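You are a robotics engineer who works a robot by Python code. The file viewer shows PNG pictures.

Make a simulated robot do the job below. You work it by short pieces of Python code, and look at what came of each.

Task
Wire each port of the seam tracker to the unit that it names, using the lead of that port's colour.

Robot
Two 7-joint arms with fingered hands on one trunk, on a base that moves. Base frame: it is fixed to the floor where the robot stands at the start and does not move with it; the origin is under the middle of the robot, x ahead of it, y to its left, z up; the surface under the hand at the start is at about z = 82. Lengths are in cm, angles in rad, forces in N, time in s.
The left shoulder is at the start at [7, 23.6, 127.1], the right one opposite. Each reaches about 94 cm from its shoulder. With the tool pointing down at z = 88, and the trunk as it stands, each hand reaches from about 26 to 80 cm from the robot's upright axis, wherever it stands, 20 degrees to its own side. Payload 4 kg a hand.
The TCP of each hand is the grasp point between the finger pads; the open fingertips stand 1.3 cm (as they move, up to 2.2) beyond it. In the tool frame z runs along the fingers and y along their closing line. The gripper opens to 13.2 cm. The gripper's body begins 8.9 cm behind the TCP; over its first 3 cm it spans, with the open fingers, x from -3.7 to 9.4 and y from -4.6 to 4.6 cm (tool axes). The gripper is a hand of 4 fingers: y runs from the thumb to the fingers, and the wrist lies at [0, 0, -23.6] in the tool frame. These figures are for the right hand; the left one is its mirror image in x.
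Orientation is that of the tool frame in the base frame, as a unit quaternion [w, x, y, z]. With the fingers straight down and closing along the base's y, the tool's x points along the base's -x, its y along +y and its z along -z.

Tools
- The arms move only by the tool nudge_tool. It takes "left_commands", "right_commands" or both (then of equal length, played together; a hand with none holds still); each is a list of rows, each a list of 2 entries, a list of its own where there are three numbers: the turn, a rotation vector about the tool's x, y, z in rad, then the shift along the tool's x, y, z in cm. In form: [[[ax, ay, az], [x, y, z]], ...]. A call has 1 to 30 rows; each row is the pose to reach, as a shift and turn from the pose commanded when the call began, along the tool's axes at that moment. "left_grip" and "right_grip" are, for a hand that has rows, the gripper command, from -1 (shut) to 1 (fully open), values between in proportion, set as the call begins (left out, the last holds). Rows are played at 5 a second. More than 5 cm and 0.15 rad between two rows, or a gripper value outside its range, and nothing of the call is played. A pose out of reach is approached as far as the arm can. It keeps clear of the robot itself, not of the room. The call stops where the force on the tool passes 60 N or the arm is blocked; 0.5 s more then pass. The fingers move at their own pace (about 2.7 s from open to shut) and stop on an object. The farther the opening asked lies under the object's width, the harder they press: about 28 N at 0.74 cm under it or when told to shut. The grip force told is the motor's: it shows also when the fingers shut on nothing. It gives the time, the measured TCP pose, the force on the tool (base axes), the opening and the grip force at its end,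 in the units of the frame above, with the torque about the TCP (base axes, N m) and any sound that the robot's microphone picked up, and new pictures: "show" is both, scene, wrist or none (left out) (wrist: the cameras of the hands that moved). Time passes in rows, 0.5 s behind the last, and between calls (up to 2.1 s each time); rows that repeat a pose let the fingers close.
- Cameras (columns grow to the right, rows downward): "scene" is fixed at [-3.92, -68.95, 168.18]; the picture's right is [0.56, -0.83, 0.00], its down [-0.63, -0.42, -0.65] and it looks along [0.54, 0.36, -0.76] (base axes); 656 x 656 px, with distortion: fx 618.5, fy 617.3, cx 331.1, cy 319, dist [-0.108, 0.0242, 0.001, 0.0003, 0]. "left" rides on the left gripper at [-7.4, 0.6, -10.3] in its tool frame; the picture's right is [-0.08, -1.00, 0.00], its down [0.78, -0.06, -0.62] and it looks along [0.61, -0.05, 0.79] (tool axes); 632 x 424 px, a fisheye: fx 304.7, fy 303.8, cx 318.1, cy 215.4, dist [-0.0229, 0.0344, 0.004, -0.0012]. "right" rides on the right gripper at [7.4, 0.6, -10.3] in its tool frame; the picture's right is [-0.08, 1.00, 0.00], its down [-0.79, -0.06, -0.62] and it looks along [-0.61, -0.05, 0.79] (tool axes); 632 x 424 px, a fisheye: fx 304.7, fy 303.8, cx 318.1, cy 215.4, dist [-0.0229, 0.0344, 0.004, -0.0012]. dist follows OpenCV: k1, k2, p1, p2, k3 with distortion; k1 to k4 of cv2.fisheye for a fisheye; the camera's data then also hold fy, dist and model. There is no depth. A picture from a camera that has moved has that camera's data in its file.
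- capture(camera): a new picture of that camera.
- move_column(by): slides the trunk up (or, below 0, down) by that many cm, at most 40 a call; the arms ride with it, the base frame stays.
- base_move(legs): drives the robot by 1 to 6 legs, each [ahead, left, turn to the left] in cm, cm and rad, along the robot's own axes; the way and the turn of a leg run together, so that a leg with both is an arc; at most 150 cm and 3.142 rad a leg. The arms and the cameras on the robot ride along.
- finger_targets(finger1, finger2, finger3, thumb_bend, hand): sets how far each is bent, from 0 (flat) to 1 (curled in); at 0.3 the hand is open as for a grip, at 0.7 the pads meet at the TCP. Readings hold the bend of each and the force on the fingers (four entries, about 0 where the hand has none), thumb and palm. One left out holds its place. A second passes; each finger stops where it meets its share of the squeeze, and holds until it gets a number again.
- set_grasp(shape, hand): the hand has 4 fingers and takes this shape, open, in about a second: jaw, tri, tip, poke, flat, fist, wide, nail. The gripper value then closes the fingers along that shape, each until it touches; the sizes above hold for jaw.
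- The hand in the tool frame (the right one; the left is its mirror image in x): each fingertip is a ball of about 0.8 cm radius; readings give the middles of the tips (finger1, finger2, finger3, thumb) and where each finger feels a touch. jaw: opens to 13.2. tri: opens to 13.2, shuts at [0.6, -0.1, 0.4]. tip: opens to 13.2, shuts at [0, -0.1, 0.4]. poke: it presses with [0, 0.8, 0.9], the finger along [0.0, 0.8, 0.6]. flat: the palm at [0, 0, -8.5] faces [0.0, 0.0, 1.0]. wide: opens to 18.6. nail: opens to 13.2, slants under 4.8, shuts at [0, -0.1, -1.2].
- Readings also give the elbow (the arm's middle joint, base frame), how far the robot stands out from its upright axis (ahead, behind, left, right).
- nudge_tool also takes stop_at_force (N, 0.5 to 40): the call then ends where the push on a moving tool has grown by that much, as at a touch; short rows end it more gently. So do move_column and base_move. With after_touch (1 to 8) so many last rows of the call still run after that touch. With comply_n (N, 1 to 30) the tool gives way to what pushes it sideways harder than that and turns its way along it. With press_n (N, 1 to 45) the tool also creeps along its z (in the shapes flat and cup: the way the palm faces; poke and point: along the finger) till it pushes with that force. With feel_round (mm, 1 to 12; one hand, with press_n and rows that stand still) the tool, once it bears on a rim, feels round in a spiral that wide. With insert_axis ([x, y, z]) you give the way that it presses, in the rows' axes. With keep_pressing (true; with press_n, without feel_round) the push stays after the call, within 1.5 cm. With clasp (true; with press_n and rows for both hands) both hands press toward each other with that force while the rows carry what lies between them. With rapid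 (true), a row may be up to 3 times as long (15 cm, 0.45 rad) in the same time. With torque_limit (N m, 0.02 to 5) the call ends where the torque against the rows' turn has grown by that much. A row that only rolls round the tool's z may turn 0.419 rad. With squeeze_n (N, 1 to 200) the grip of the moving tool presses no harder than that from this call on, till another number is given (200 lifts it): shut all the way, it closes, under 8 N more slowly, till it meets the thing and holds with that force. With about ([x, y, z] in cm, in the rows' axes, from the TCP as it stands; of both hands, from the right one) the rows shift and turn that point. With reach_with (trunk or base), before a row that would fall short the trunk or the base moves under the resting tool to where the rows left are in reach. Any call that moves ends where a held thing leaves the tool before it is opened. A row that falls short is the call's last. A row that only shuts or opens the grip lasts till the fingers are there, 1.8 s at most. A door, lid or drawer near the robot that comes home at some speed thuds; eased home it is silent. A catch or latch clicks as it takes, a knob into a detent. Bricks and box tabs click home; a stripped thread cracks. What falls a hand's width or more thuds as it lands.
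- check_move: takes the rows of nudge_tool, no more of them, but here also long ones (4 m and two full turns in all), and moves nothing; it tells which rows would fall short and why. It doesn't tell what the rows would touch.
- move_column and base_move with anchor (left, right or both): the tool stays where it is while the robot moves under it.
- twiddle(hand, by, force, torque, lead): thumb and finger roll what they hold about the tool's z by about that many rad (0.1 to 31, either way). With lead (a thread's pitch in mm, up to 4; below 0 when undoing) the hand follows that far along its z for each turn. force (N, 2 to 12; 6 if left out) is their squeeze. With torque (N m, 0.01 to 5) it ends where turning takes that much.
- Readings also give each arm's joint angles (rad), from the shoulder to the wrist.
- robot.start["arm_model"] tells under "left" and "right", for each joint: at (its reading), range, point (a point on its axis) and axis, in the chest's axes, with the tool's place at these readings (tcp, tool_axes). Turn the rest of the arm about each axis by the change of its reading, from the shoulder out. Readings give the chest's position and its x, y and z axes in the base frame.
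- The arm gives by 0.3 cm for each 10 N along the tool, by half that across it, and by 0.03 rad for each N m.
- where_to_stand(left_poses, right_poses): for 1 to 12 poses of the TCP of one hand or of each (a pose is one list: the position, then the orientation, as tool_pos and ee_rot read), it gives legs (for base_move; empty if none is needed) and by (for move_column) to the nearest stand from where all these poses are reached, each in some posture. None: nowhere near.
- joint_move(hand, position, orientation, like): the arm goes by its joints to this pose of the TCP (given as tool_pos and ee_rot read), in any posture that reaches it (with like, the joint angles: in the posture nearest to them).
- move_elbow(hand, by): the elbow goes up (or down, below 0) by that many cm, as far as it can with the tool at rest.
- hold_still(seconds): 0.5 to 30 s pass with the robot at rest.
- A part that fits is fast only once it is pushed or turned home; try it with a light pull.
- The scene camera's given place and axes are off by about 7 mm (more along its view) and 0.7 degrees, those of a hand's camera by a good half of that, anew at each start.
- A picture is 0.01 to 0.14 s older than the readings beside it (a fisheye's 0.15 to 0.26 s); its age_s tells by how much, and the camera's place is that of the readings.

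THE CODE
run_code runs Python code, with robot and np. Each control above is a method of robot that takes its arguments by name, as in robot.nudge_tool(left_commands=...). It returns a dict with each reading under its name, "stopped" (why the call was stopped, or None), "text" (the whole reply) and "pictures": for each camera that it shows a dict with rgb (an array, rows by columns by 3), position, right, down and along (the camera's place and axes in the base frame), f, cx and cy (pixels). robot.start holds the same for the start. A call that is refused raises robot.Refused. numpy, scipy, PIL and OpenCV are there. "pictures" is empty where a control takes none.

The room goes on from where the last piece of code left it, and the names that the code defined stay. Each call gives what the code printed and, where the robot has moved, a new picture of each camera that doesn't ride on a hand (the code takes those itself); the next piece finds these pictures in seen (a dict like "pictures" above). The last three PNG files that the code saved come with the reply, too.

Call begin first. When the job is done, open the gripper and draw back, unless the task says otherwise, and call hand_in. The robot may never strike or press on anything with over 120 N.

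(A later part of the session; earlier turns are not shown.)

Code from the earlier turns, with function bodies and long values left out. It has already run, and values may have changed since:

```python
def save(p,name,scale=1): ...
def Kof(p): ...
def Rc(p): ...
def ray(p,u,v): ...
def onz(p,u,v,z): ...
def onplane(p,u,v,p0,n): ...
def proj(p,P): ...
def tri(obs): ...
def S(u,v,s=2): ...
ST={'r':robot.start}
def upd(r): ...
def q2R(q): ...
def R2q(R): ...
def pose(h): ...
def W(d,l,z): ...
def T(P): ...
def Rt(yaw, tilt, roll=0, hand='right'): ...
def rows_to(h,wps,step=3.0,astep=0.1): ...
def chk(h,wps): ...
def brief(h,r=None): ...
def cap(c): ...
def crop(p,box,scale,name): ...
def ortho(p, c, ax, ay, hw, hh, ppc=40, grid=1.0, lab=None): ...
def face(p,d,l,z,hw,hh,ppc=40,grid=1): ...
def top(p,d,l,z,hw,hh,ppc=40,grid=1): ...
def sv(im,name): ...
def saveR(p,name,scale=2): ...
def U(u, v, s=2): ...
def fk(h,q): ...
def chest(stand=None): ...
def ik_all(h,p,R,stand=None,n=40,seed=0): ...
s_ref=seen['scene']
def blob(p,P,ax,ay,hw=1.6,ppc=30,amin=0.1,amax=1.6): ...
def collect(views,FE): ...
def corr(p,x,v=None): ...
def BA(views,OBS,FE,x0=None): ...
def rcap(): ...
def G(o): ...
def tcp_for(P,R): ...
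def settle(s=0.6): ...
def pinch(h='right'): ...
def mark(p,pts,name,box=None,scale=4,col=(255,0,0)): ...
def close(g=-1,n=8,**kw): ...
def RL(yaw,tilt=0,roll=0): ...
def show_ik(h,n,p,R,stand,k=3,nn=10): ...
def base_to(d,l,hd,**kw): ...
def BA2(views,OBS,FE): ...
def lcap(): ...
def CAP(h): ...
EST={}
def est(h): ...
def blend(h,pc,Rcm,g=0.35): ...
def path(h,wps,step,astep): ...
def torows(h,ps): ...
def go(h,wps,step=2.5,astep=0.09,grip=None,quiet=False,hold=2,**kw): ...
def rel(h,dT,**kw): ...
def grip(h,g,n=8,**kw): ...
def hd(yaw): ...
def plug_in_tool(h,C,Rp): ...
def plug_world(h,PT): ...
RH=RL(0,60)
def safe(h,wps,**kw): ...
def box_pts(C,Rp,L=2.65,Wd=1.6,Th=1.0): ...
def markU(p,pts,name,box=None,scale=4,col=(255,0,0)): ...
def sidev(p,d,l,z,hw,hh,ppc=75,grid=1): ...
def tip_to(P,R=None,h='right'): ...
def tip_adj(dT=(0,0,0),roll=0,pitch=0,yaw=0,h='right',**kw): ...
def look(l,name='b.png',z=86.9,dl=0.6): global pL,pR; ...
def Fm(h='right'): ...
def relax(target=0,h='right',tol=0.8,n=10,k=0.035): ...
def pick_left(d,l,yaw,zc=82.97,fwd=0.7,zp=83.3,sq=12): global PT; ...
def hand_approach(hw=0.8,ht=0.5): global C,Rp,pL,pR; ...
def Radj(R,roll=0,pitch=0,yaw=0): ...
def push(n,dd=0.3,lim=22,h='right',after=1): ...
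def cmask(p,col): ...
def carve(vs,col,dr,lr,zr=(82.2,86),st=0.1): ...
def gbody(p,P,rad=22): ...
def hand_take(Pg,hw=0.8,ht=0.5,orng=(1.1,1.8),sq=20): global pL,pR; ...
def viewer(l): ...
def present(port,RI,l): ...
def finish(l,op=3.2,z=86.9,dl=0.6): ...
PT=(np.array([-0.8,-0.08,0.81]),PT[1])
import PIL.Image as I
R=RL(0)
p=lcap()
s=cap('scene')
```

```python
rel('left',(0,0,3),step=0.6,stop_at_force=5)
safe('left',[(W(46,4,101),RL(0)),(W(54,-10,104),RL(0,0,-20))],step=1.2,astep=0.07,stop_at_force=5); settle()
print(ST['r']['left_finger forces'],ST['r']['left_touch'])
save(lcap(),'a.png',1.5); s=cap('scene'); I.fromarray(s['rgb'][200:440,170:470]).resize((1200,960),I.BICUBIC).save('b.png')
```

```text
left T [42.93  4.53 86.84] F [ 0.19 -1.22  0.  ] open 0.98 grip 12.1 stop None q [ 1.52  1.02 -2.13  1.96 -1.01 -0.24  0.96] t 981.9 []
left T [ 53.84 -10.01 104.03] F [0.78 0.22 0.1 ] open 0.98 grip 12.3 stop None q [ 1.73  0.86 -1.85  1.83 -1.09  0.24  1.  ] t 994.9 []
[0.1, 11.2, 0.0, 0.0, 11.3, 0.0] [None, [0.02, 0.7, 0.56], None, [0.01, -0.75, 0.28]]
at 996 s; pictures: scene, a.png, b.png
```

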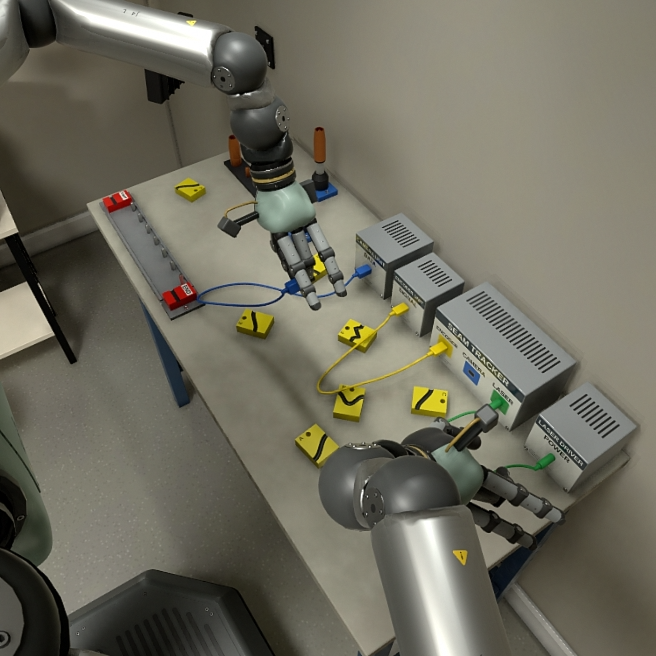

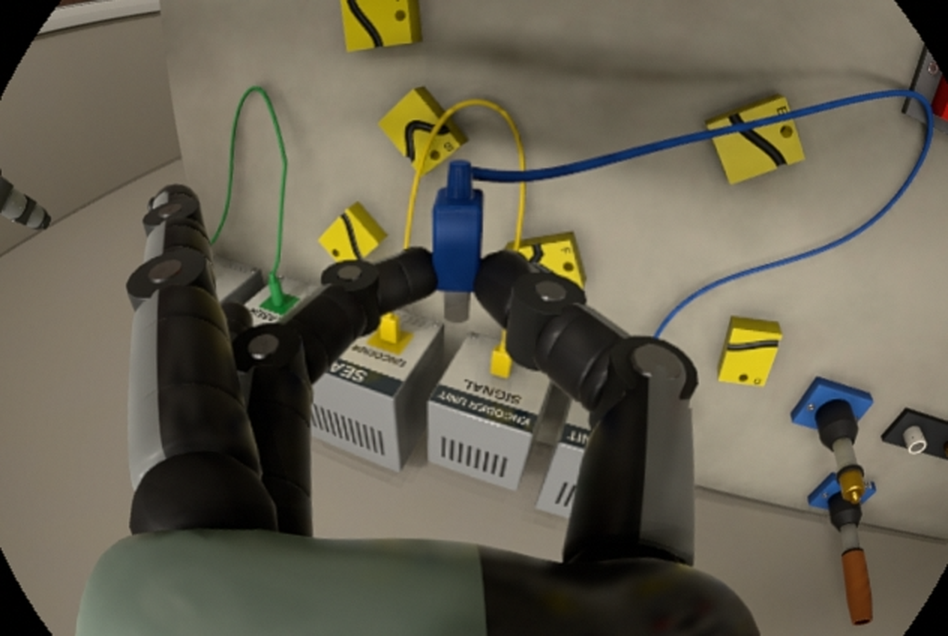

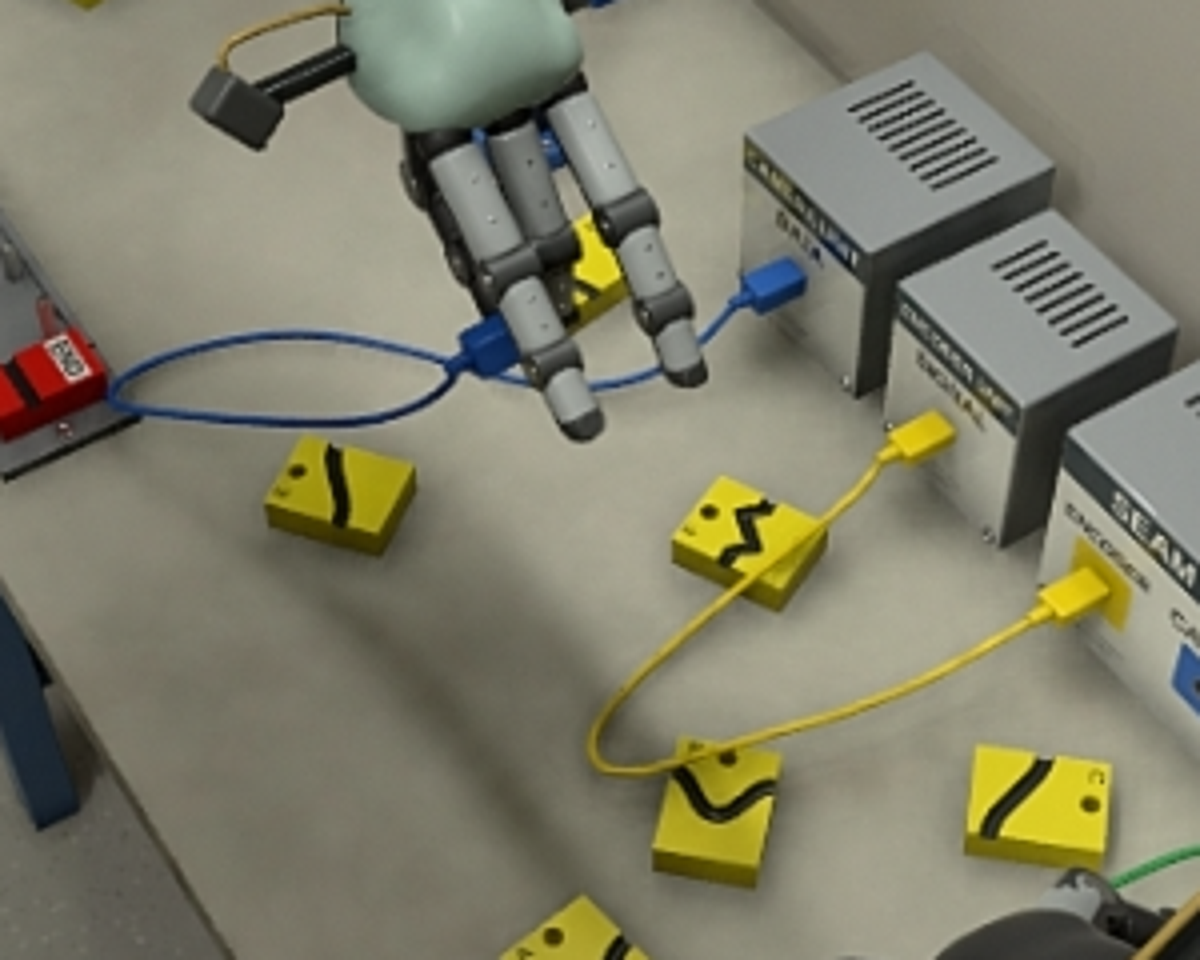

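```python
H=W(59,-29,97.5); R2=RL(0,0,-90)
safe('left',[(W(58,-23,103),RL(0,0,-55)),(H-R2@PT[0],R2)],step=1.2,astep=0.07,stop_at_force=5); settle()
print(ST['r']['left_finger forces'],ST['r']['left_touch'])
save(lcap(),'a.png',1.5); save(rcap(),'b.png',1.5)
```

```text
left T [ 59.8  -28.25  97.61] F [ 1.    0.21 -0.7 ] open 0.98 grip 12.4 stop None q [ 0.91  0.54 -1.51  1.09 -0.11  1.03  0.85] t 1004.6 []
[0.0, 11.2, 0.0, 0.0, 11.3, 0.1] [None, [-0.02, 0.66, 0.52], None, [0.05, -0.72, 0.29]]
at 1005 s; pictures: scene, a.png, b.png
```

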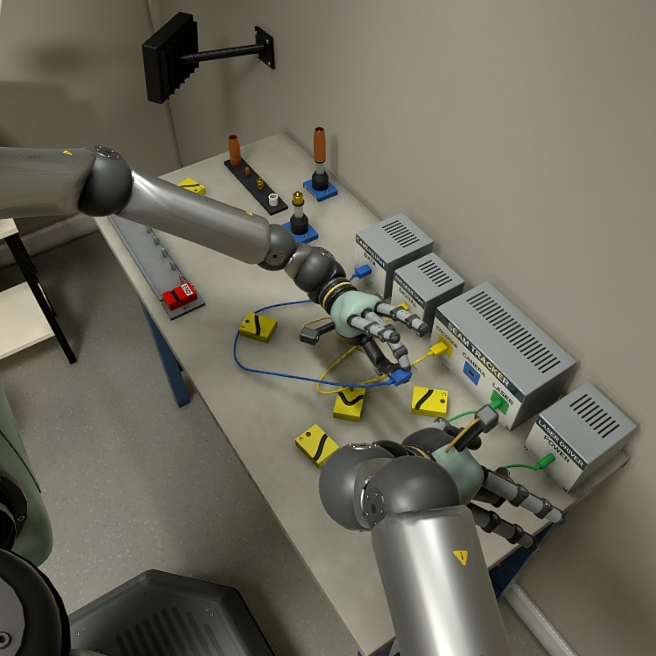

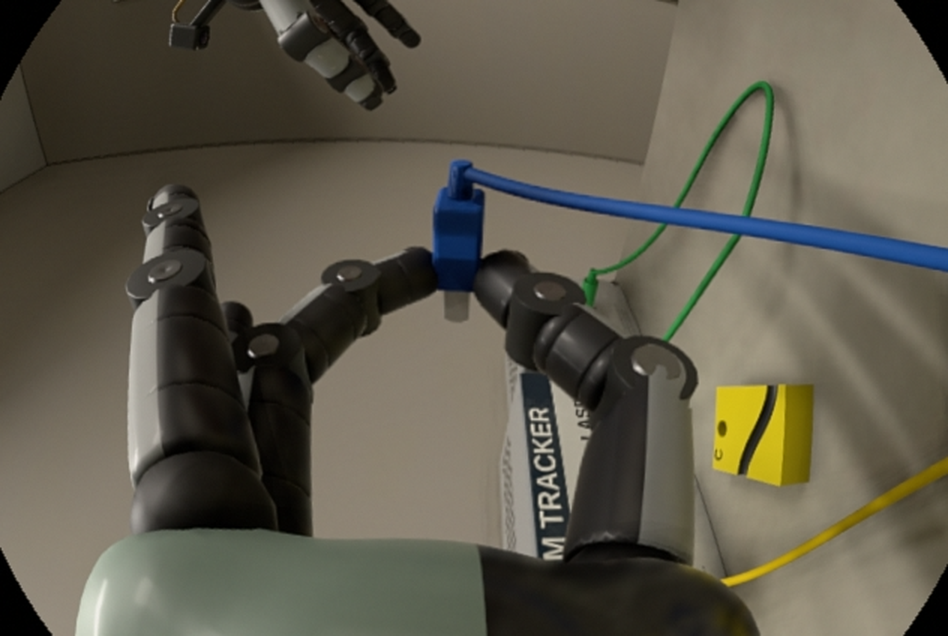

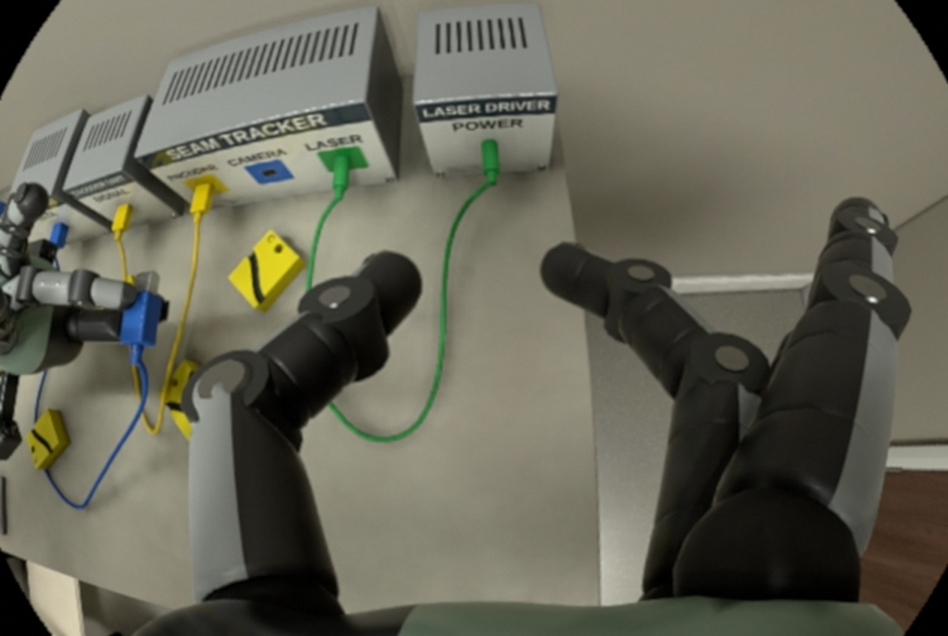

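```python
s=cap('scene')
sv(np.hstack([top(s_ref,51,2,84,9,9,35,2),top(s,51,2,84,9,9,35,2)]),'a.png')
sv(top(s,57,-12,82.3,25,22,20,5),'b.png')
I.fromarray(s['rgb'][250:430,210:435]).resize((1125,900),I.BICUBIC).save('c.png')
```

```text
at 1005 s; pictures: a.png, b.png, c.png
```

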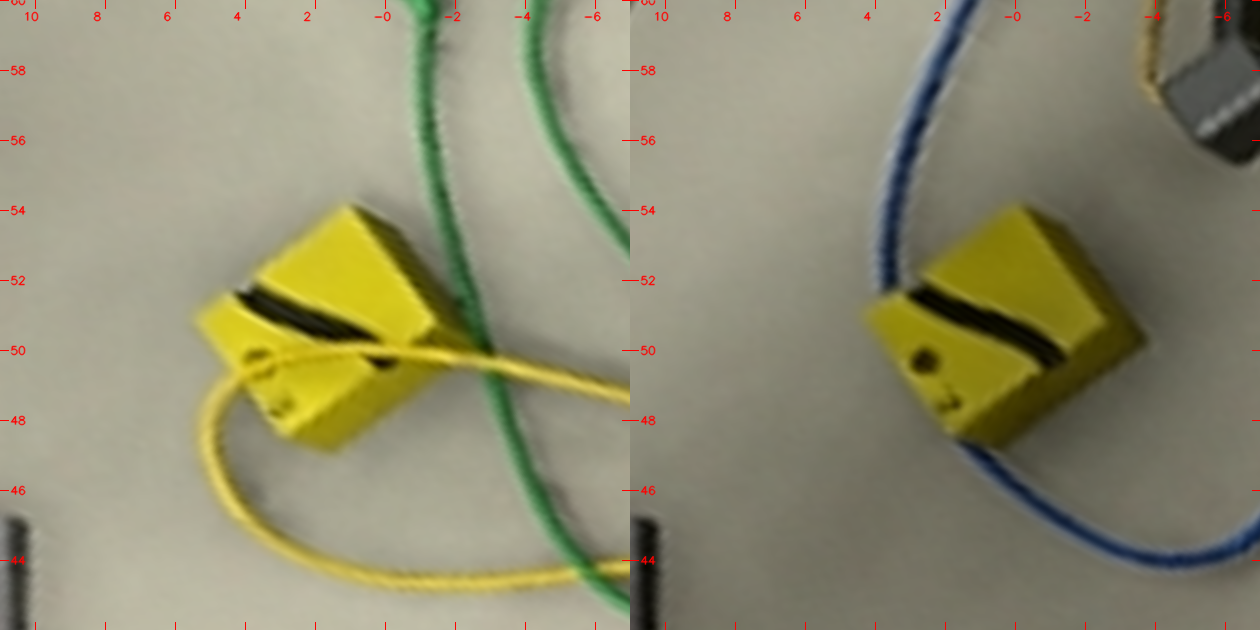

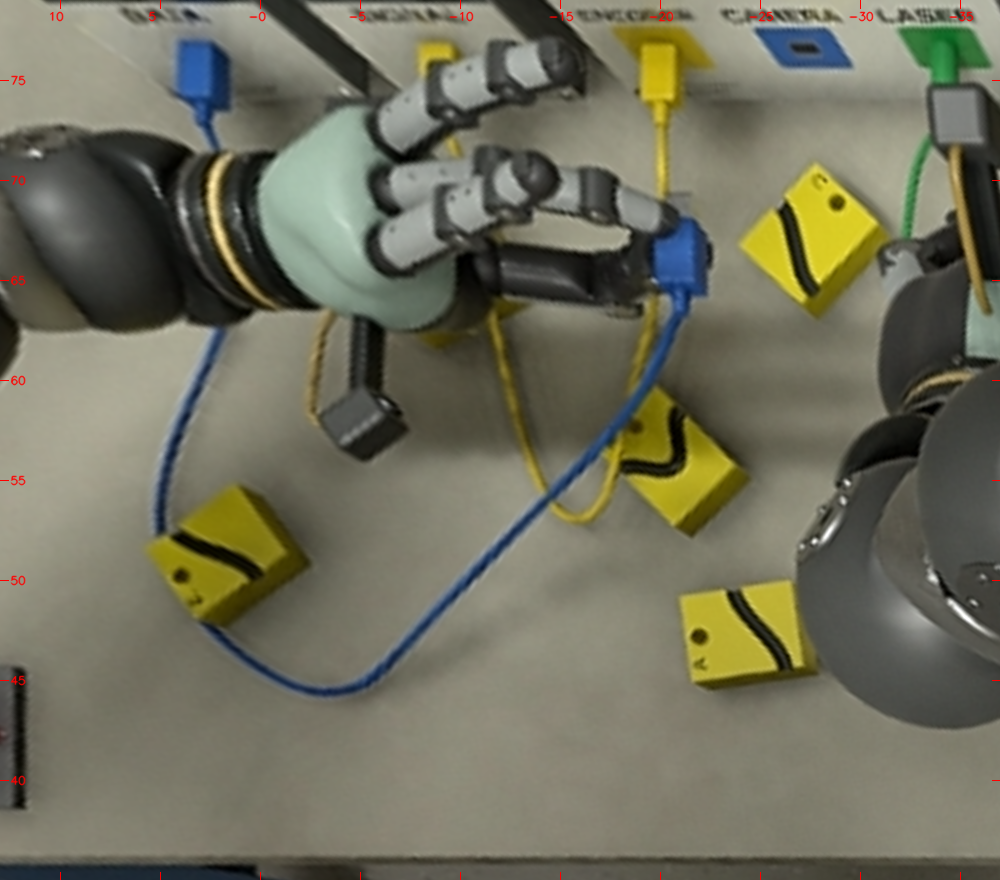

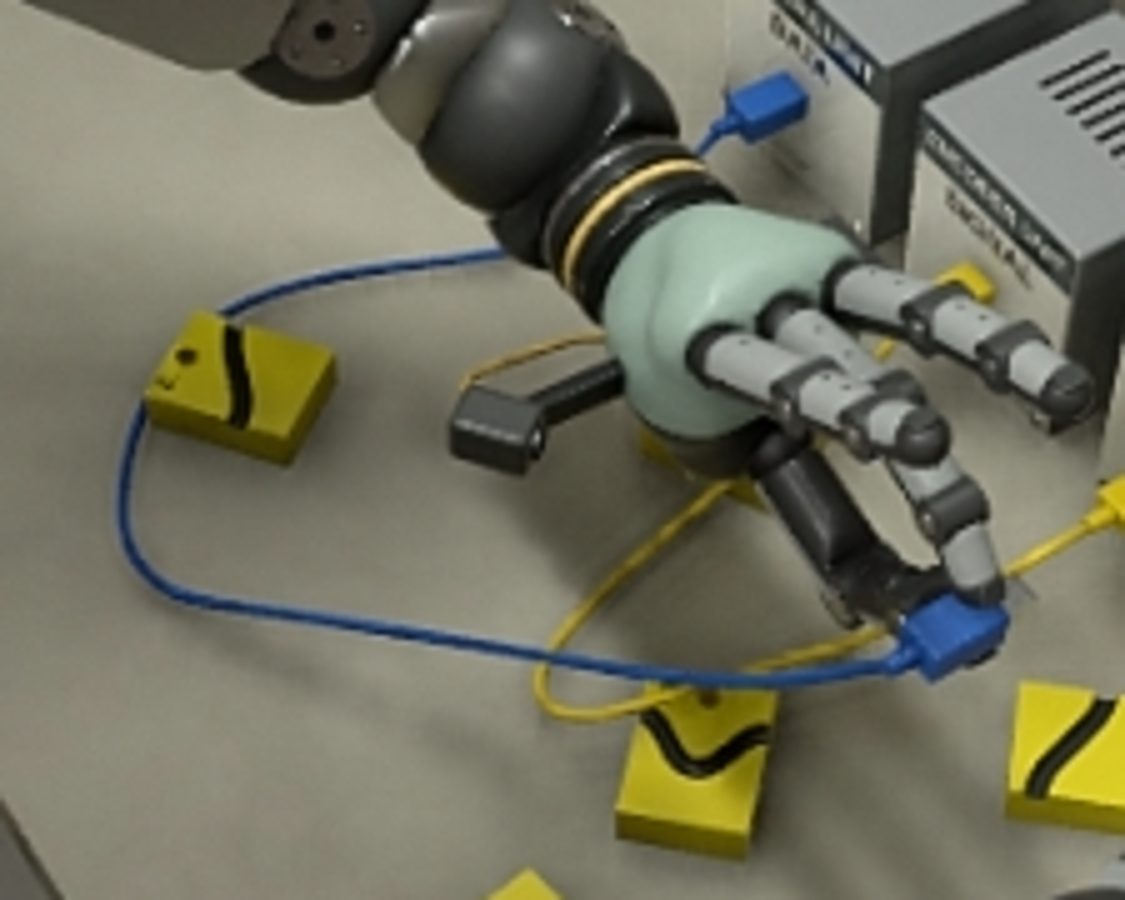

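```python
def blk(s,name='a.png'):
    sv(np.hstack([top(s_ref,57,-12,84,24,17,14,4),top(s,57,-12,84,24,17,14,4)]),name)
R3=RL(0,0,-70)
print(chk('left',[(W(54,-18,104),R3),(W(48,-8,113),R3),(W(46,-4,124),R3),(W(46,-4,132),R3),(W(56,-26,126),R3)]))
safe('left',[(W(54,-18,104),R3),(W(48,-8,113),R3)],step=1.2,astep=0.07,stop_at_force=5); settle()
s=cap('scene'); blk(s); I.fromarray(s['rgb'][190:430,150:450]).resize((1200,960),I.BICUBIC).save('b.png'); save(lcap(),'c.png',1.5)
```

```text
every row is in reach
left fingertips at the last pose, as now bent (base frame): [[38.2, -47.5, 134.1], [41.1, -46.5, 127.0], [42.4, -49.4, 133.3], [41.6, -45.5, 124.6]]
left T [ 48.05  -8.02 112.97] F [ 0.54 -0.75 -0.4 ] open 0.98 grip 12.1 stop None q [ 1.33  1.36 -1.59  1.91 -0.53  0.87  0.87] t 1017.0 []
at 1018 s; pictures: scene, a.png, b.png, c.png
```

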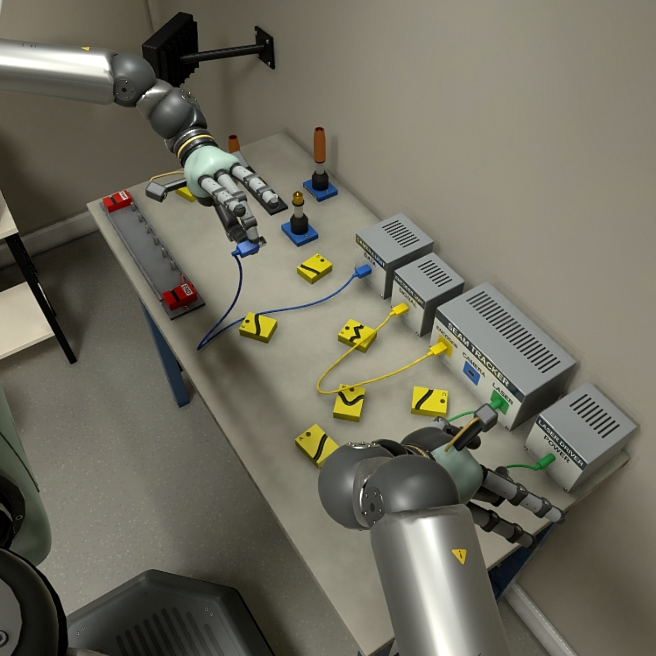

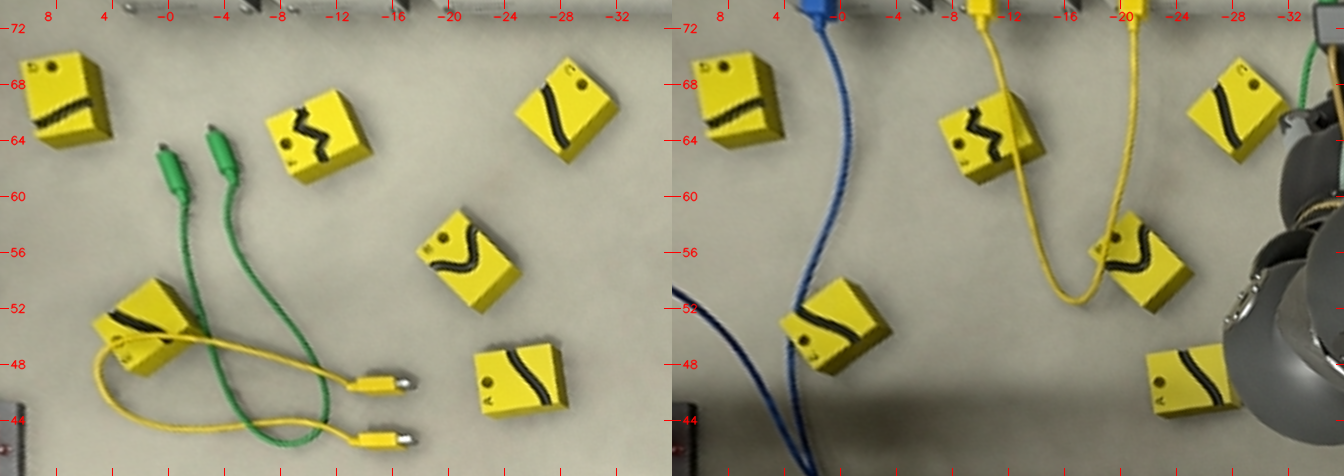

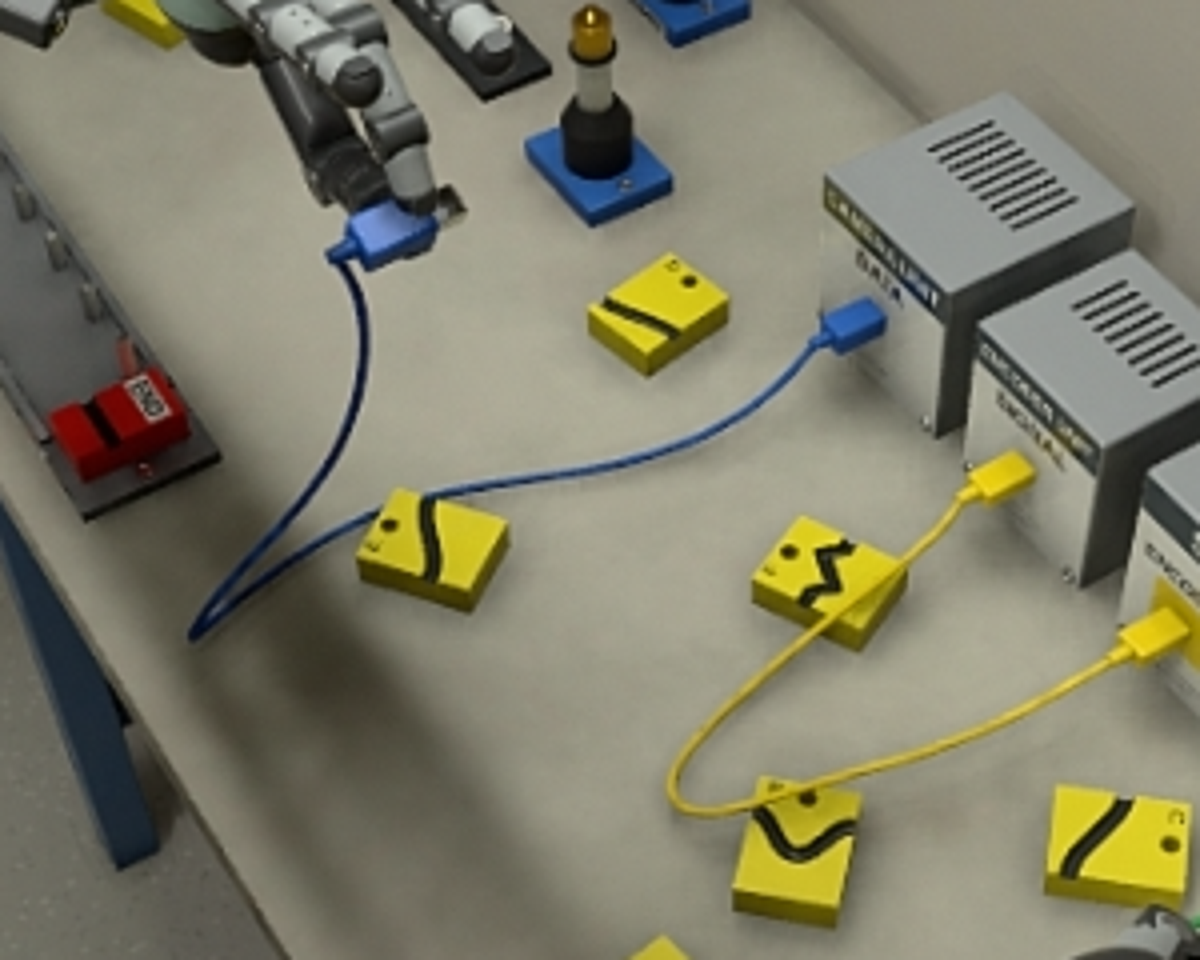

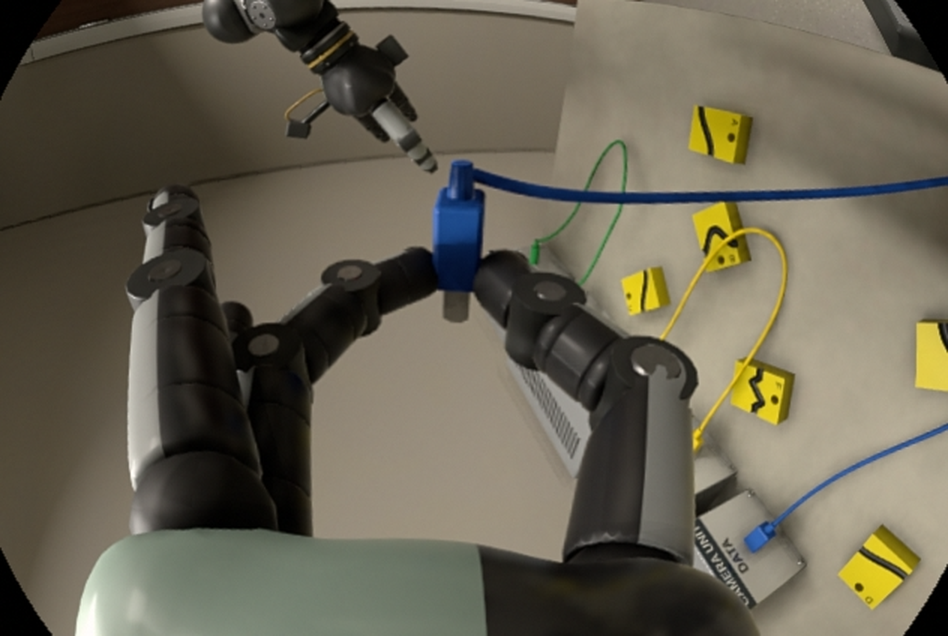

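```python
safe('left',[(W(48,-2,122),R3),(W(48,-1,129),R3)],step=1.0,astep=0.07,stop_at_force=3); settle()
print(T(ST['r']['left_elbow']),ST['r']['chest position'])
s=cap('scene'); blk(s); I.fromarray(s['rgb'][150:390,150:450]).resize((1200,960),I.BICUBIC).save('b.png'); save(rcap(),'c.png',1.5)
```

```text
left T [ 47.84  -1.03 129.04] F [-0.08 -0.58  0.5 ] open 0.97 grip 12.4 stop None q [ 1.57  1.46 -1.36  1.84 -0.92  1.11  0.93] t 1025.3 []
[ 15.25  30.11 136.59] [-8.89, -26.12, 135.89]
at 1026 s; pictures: scene, a.png, b.png, c.png
```

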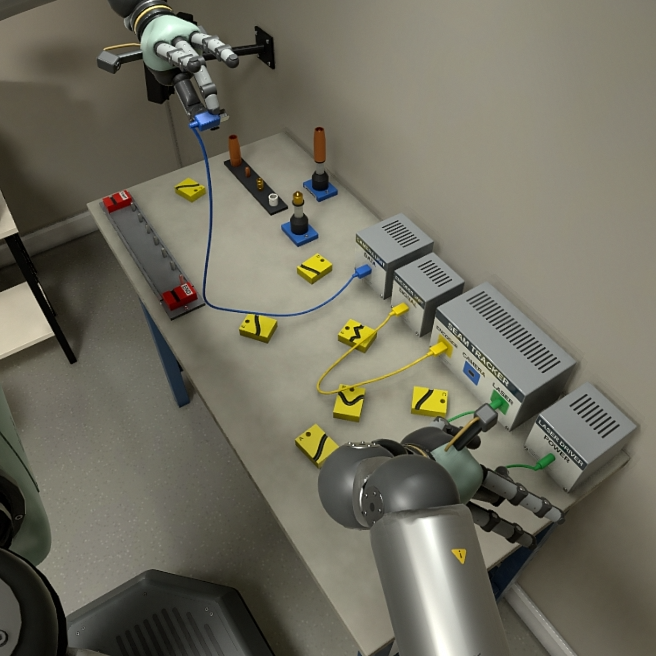

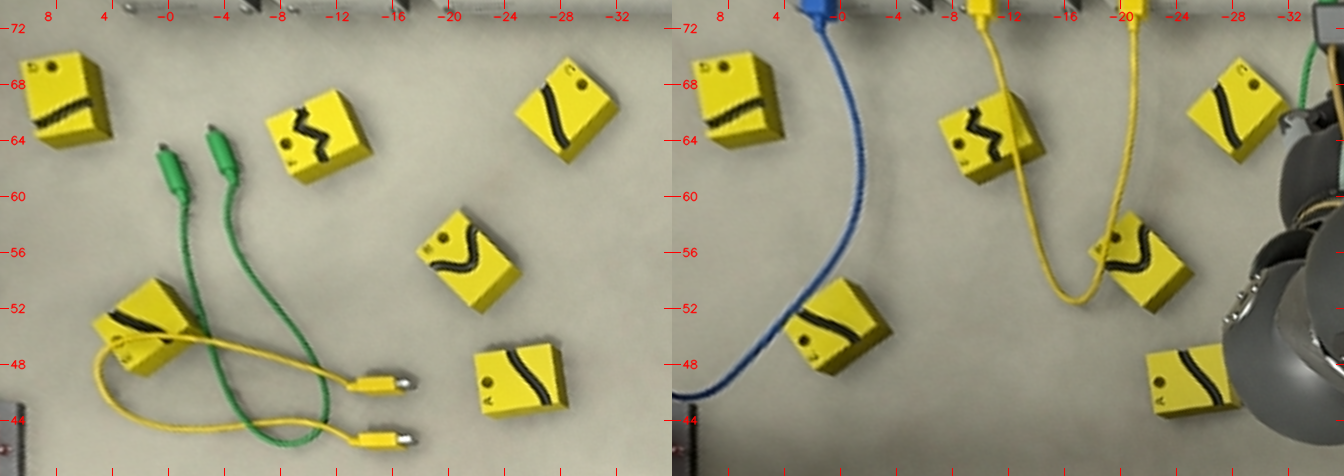

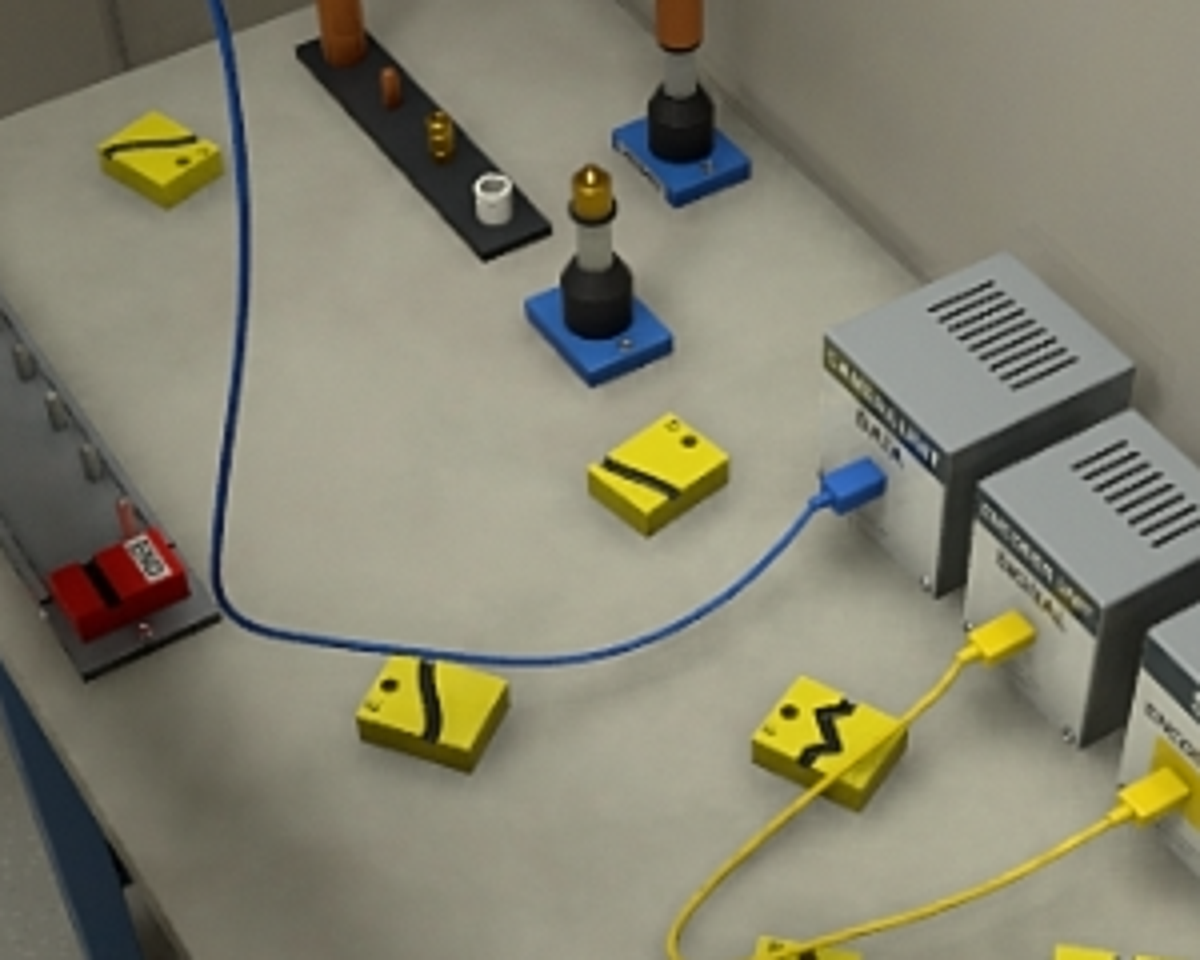

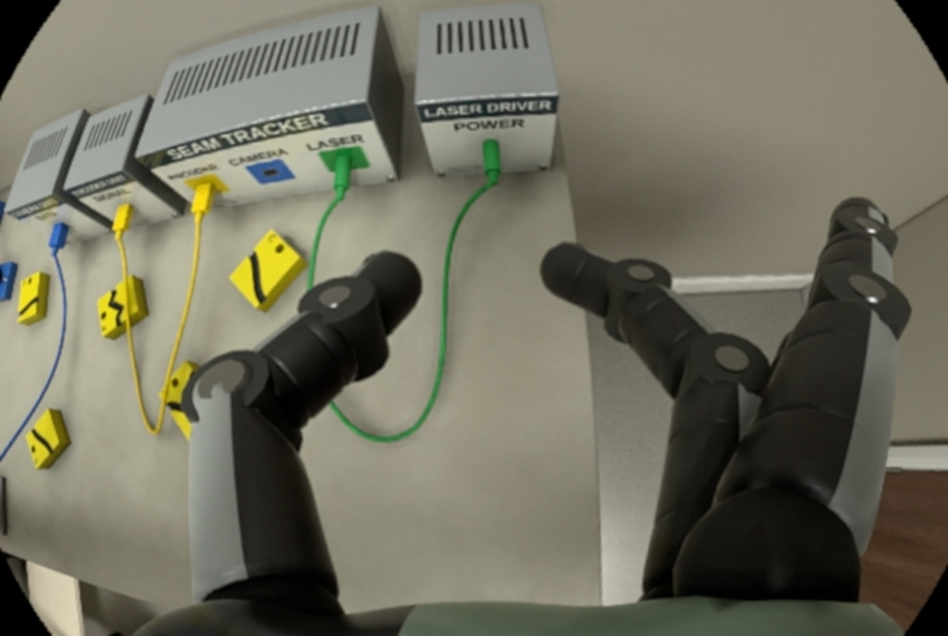

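```python
safe('left',[(W(49,-3,132),R3),(W(54,-18,131),R3),(W(58,-28,124),R3)],step=1.0,astep=0.07,stop_at_force=3); settle()
s=cap('scene'); blk(s); I.fromarray(s['rgb'][190:430,190:490]).resize((1200,960),I.BICUBIC).save('b.png'); save(rcap(),'c.png',1.5)
```

```text
left T [ 57.92 -27.95 123.73] F [0.66 0.5  0.1 ] open 0.97 grip 12.2 stop None q [ 1.47  0.85 -1.44  1.77 -0.53  0.59  1.25] t 1040.0 []
at 1041 s; pictures: scene, a.png, b.png, c.png
```

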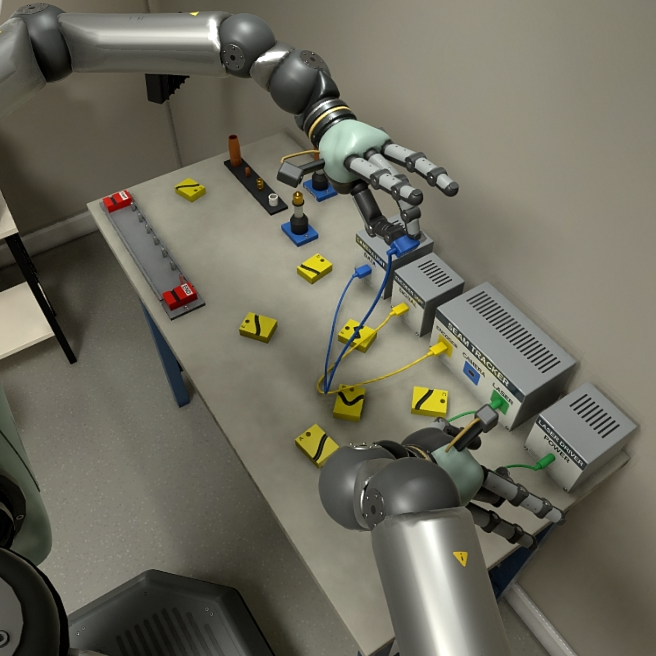

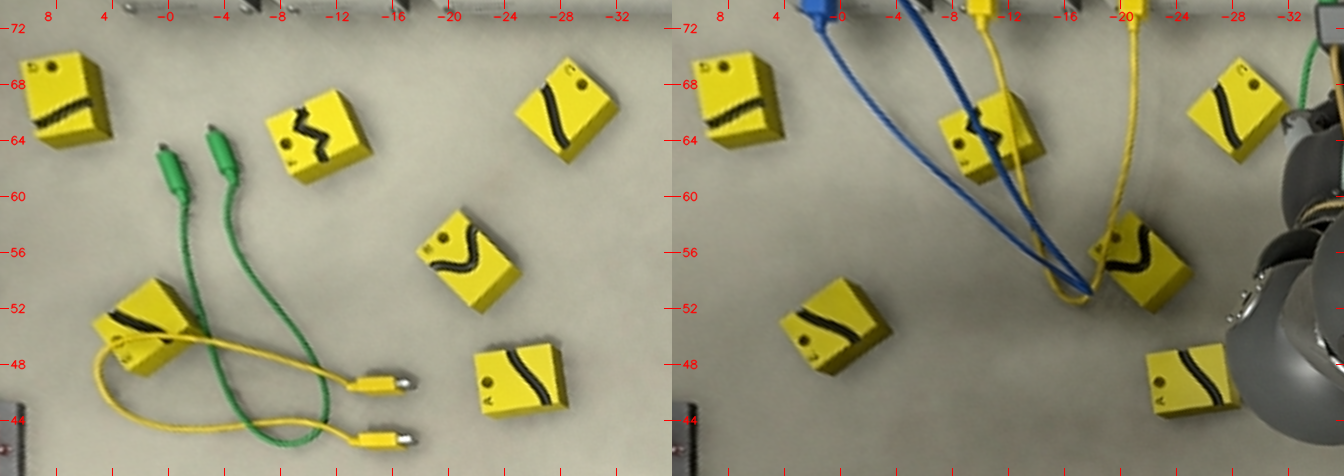

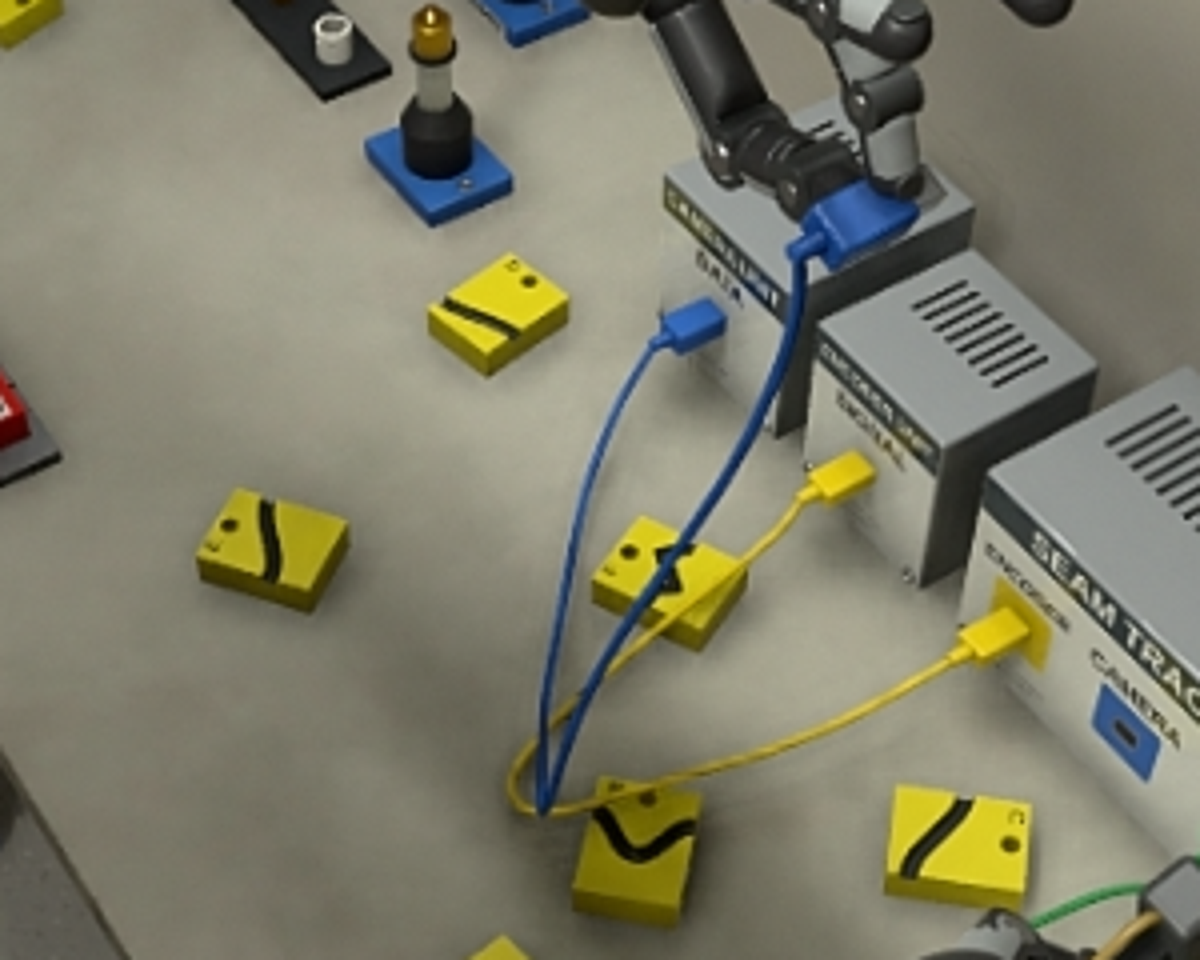

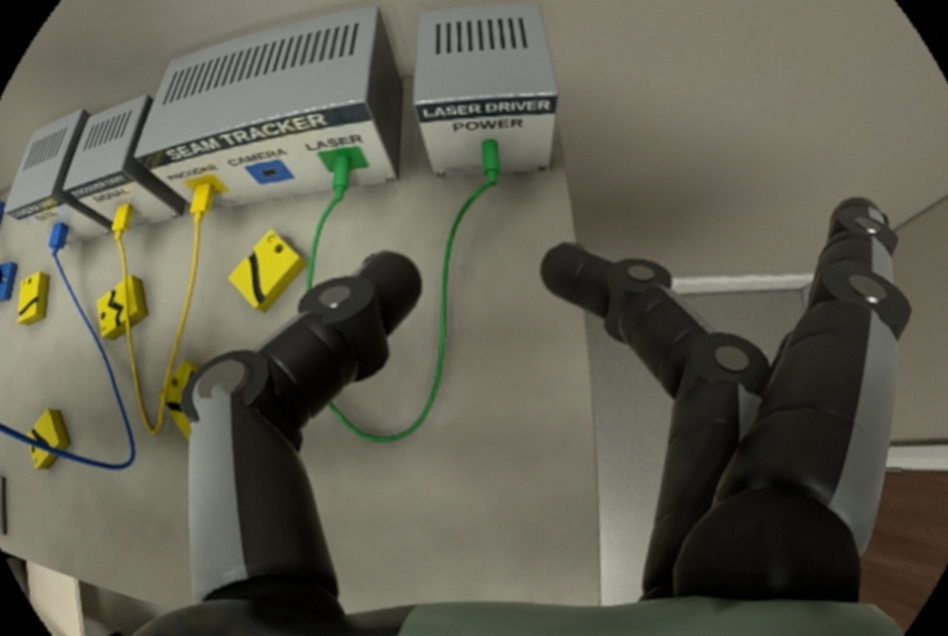

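```python
safe('left',[(W(63,-28.5,110),RL(0,0,-85))],step=1.0,astep=0.07,stop_at_force=3); settle()
s=cap('scene'); blk(s); I.fromarray(s['rgb'][250:490,210:510]).resize((1200,960),I.BICUBIC).save('b.png'); save(rcap(),'c.png',1.5)
```

```text
left T [ 63.09 -28.26 110.06] F [ 0.44  0.51 -0.4 ] open 0.97 grip 12.0 stop None q [ 1.12  0.67 -1.45  1.35 -0.26  0.85  0.99] t 1047.2 []
at 1048 s; pictures: scene, a.png, b.png, c.png
```

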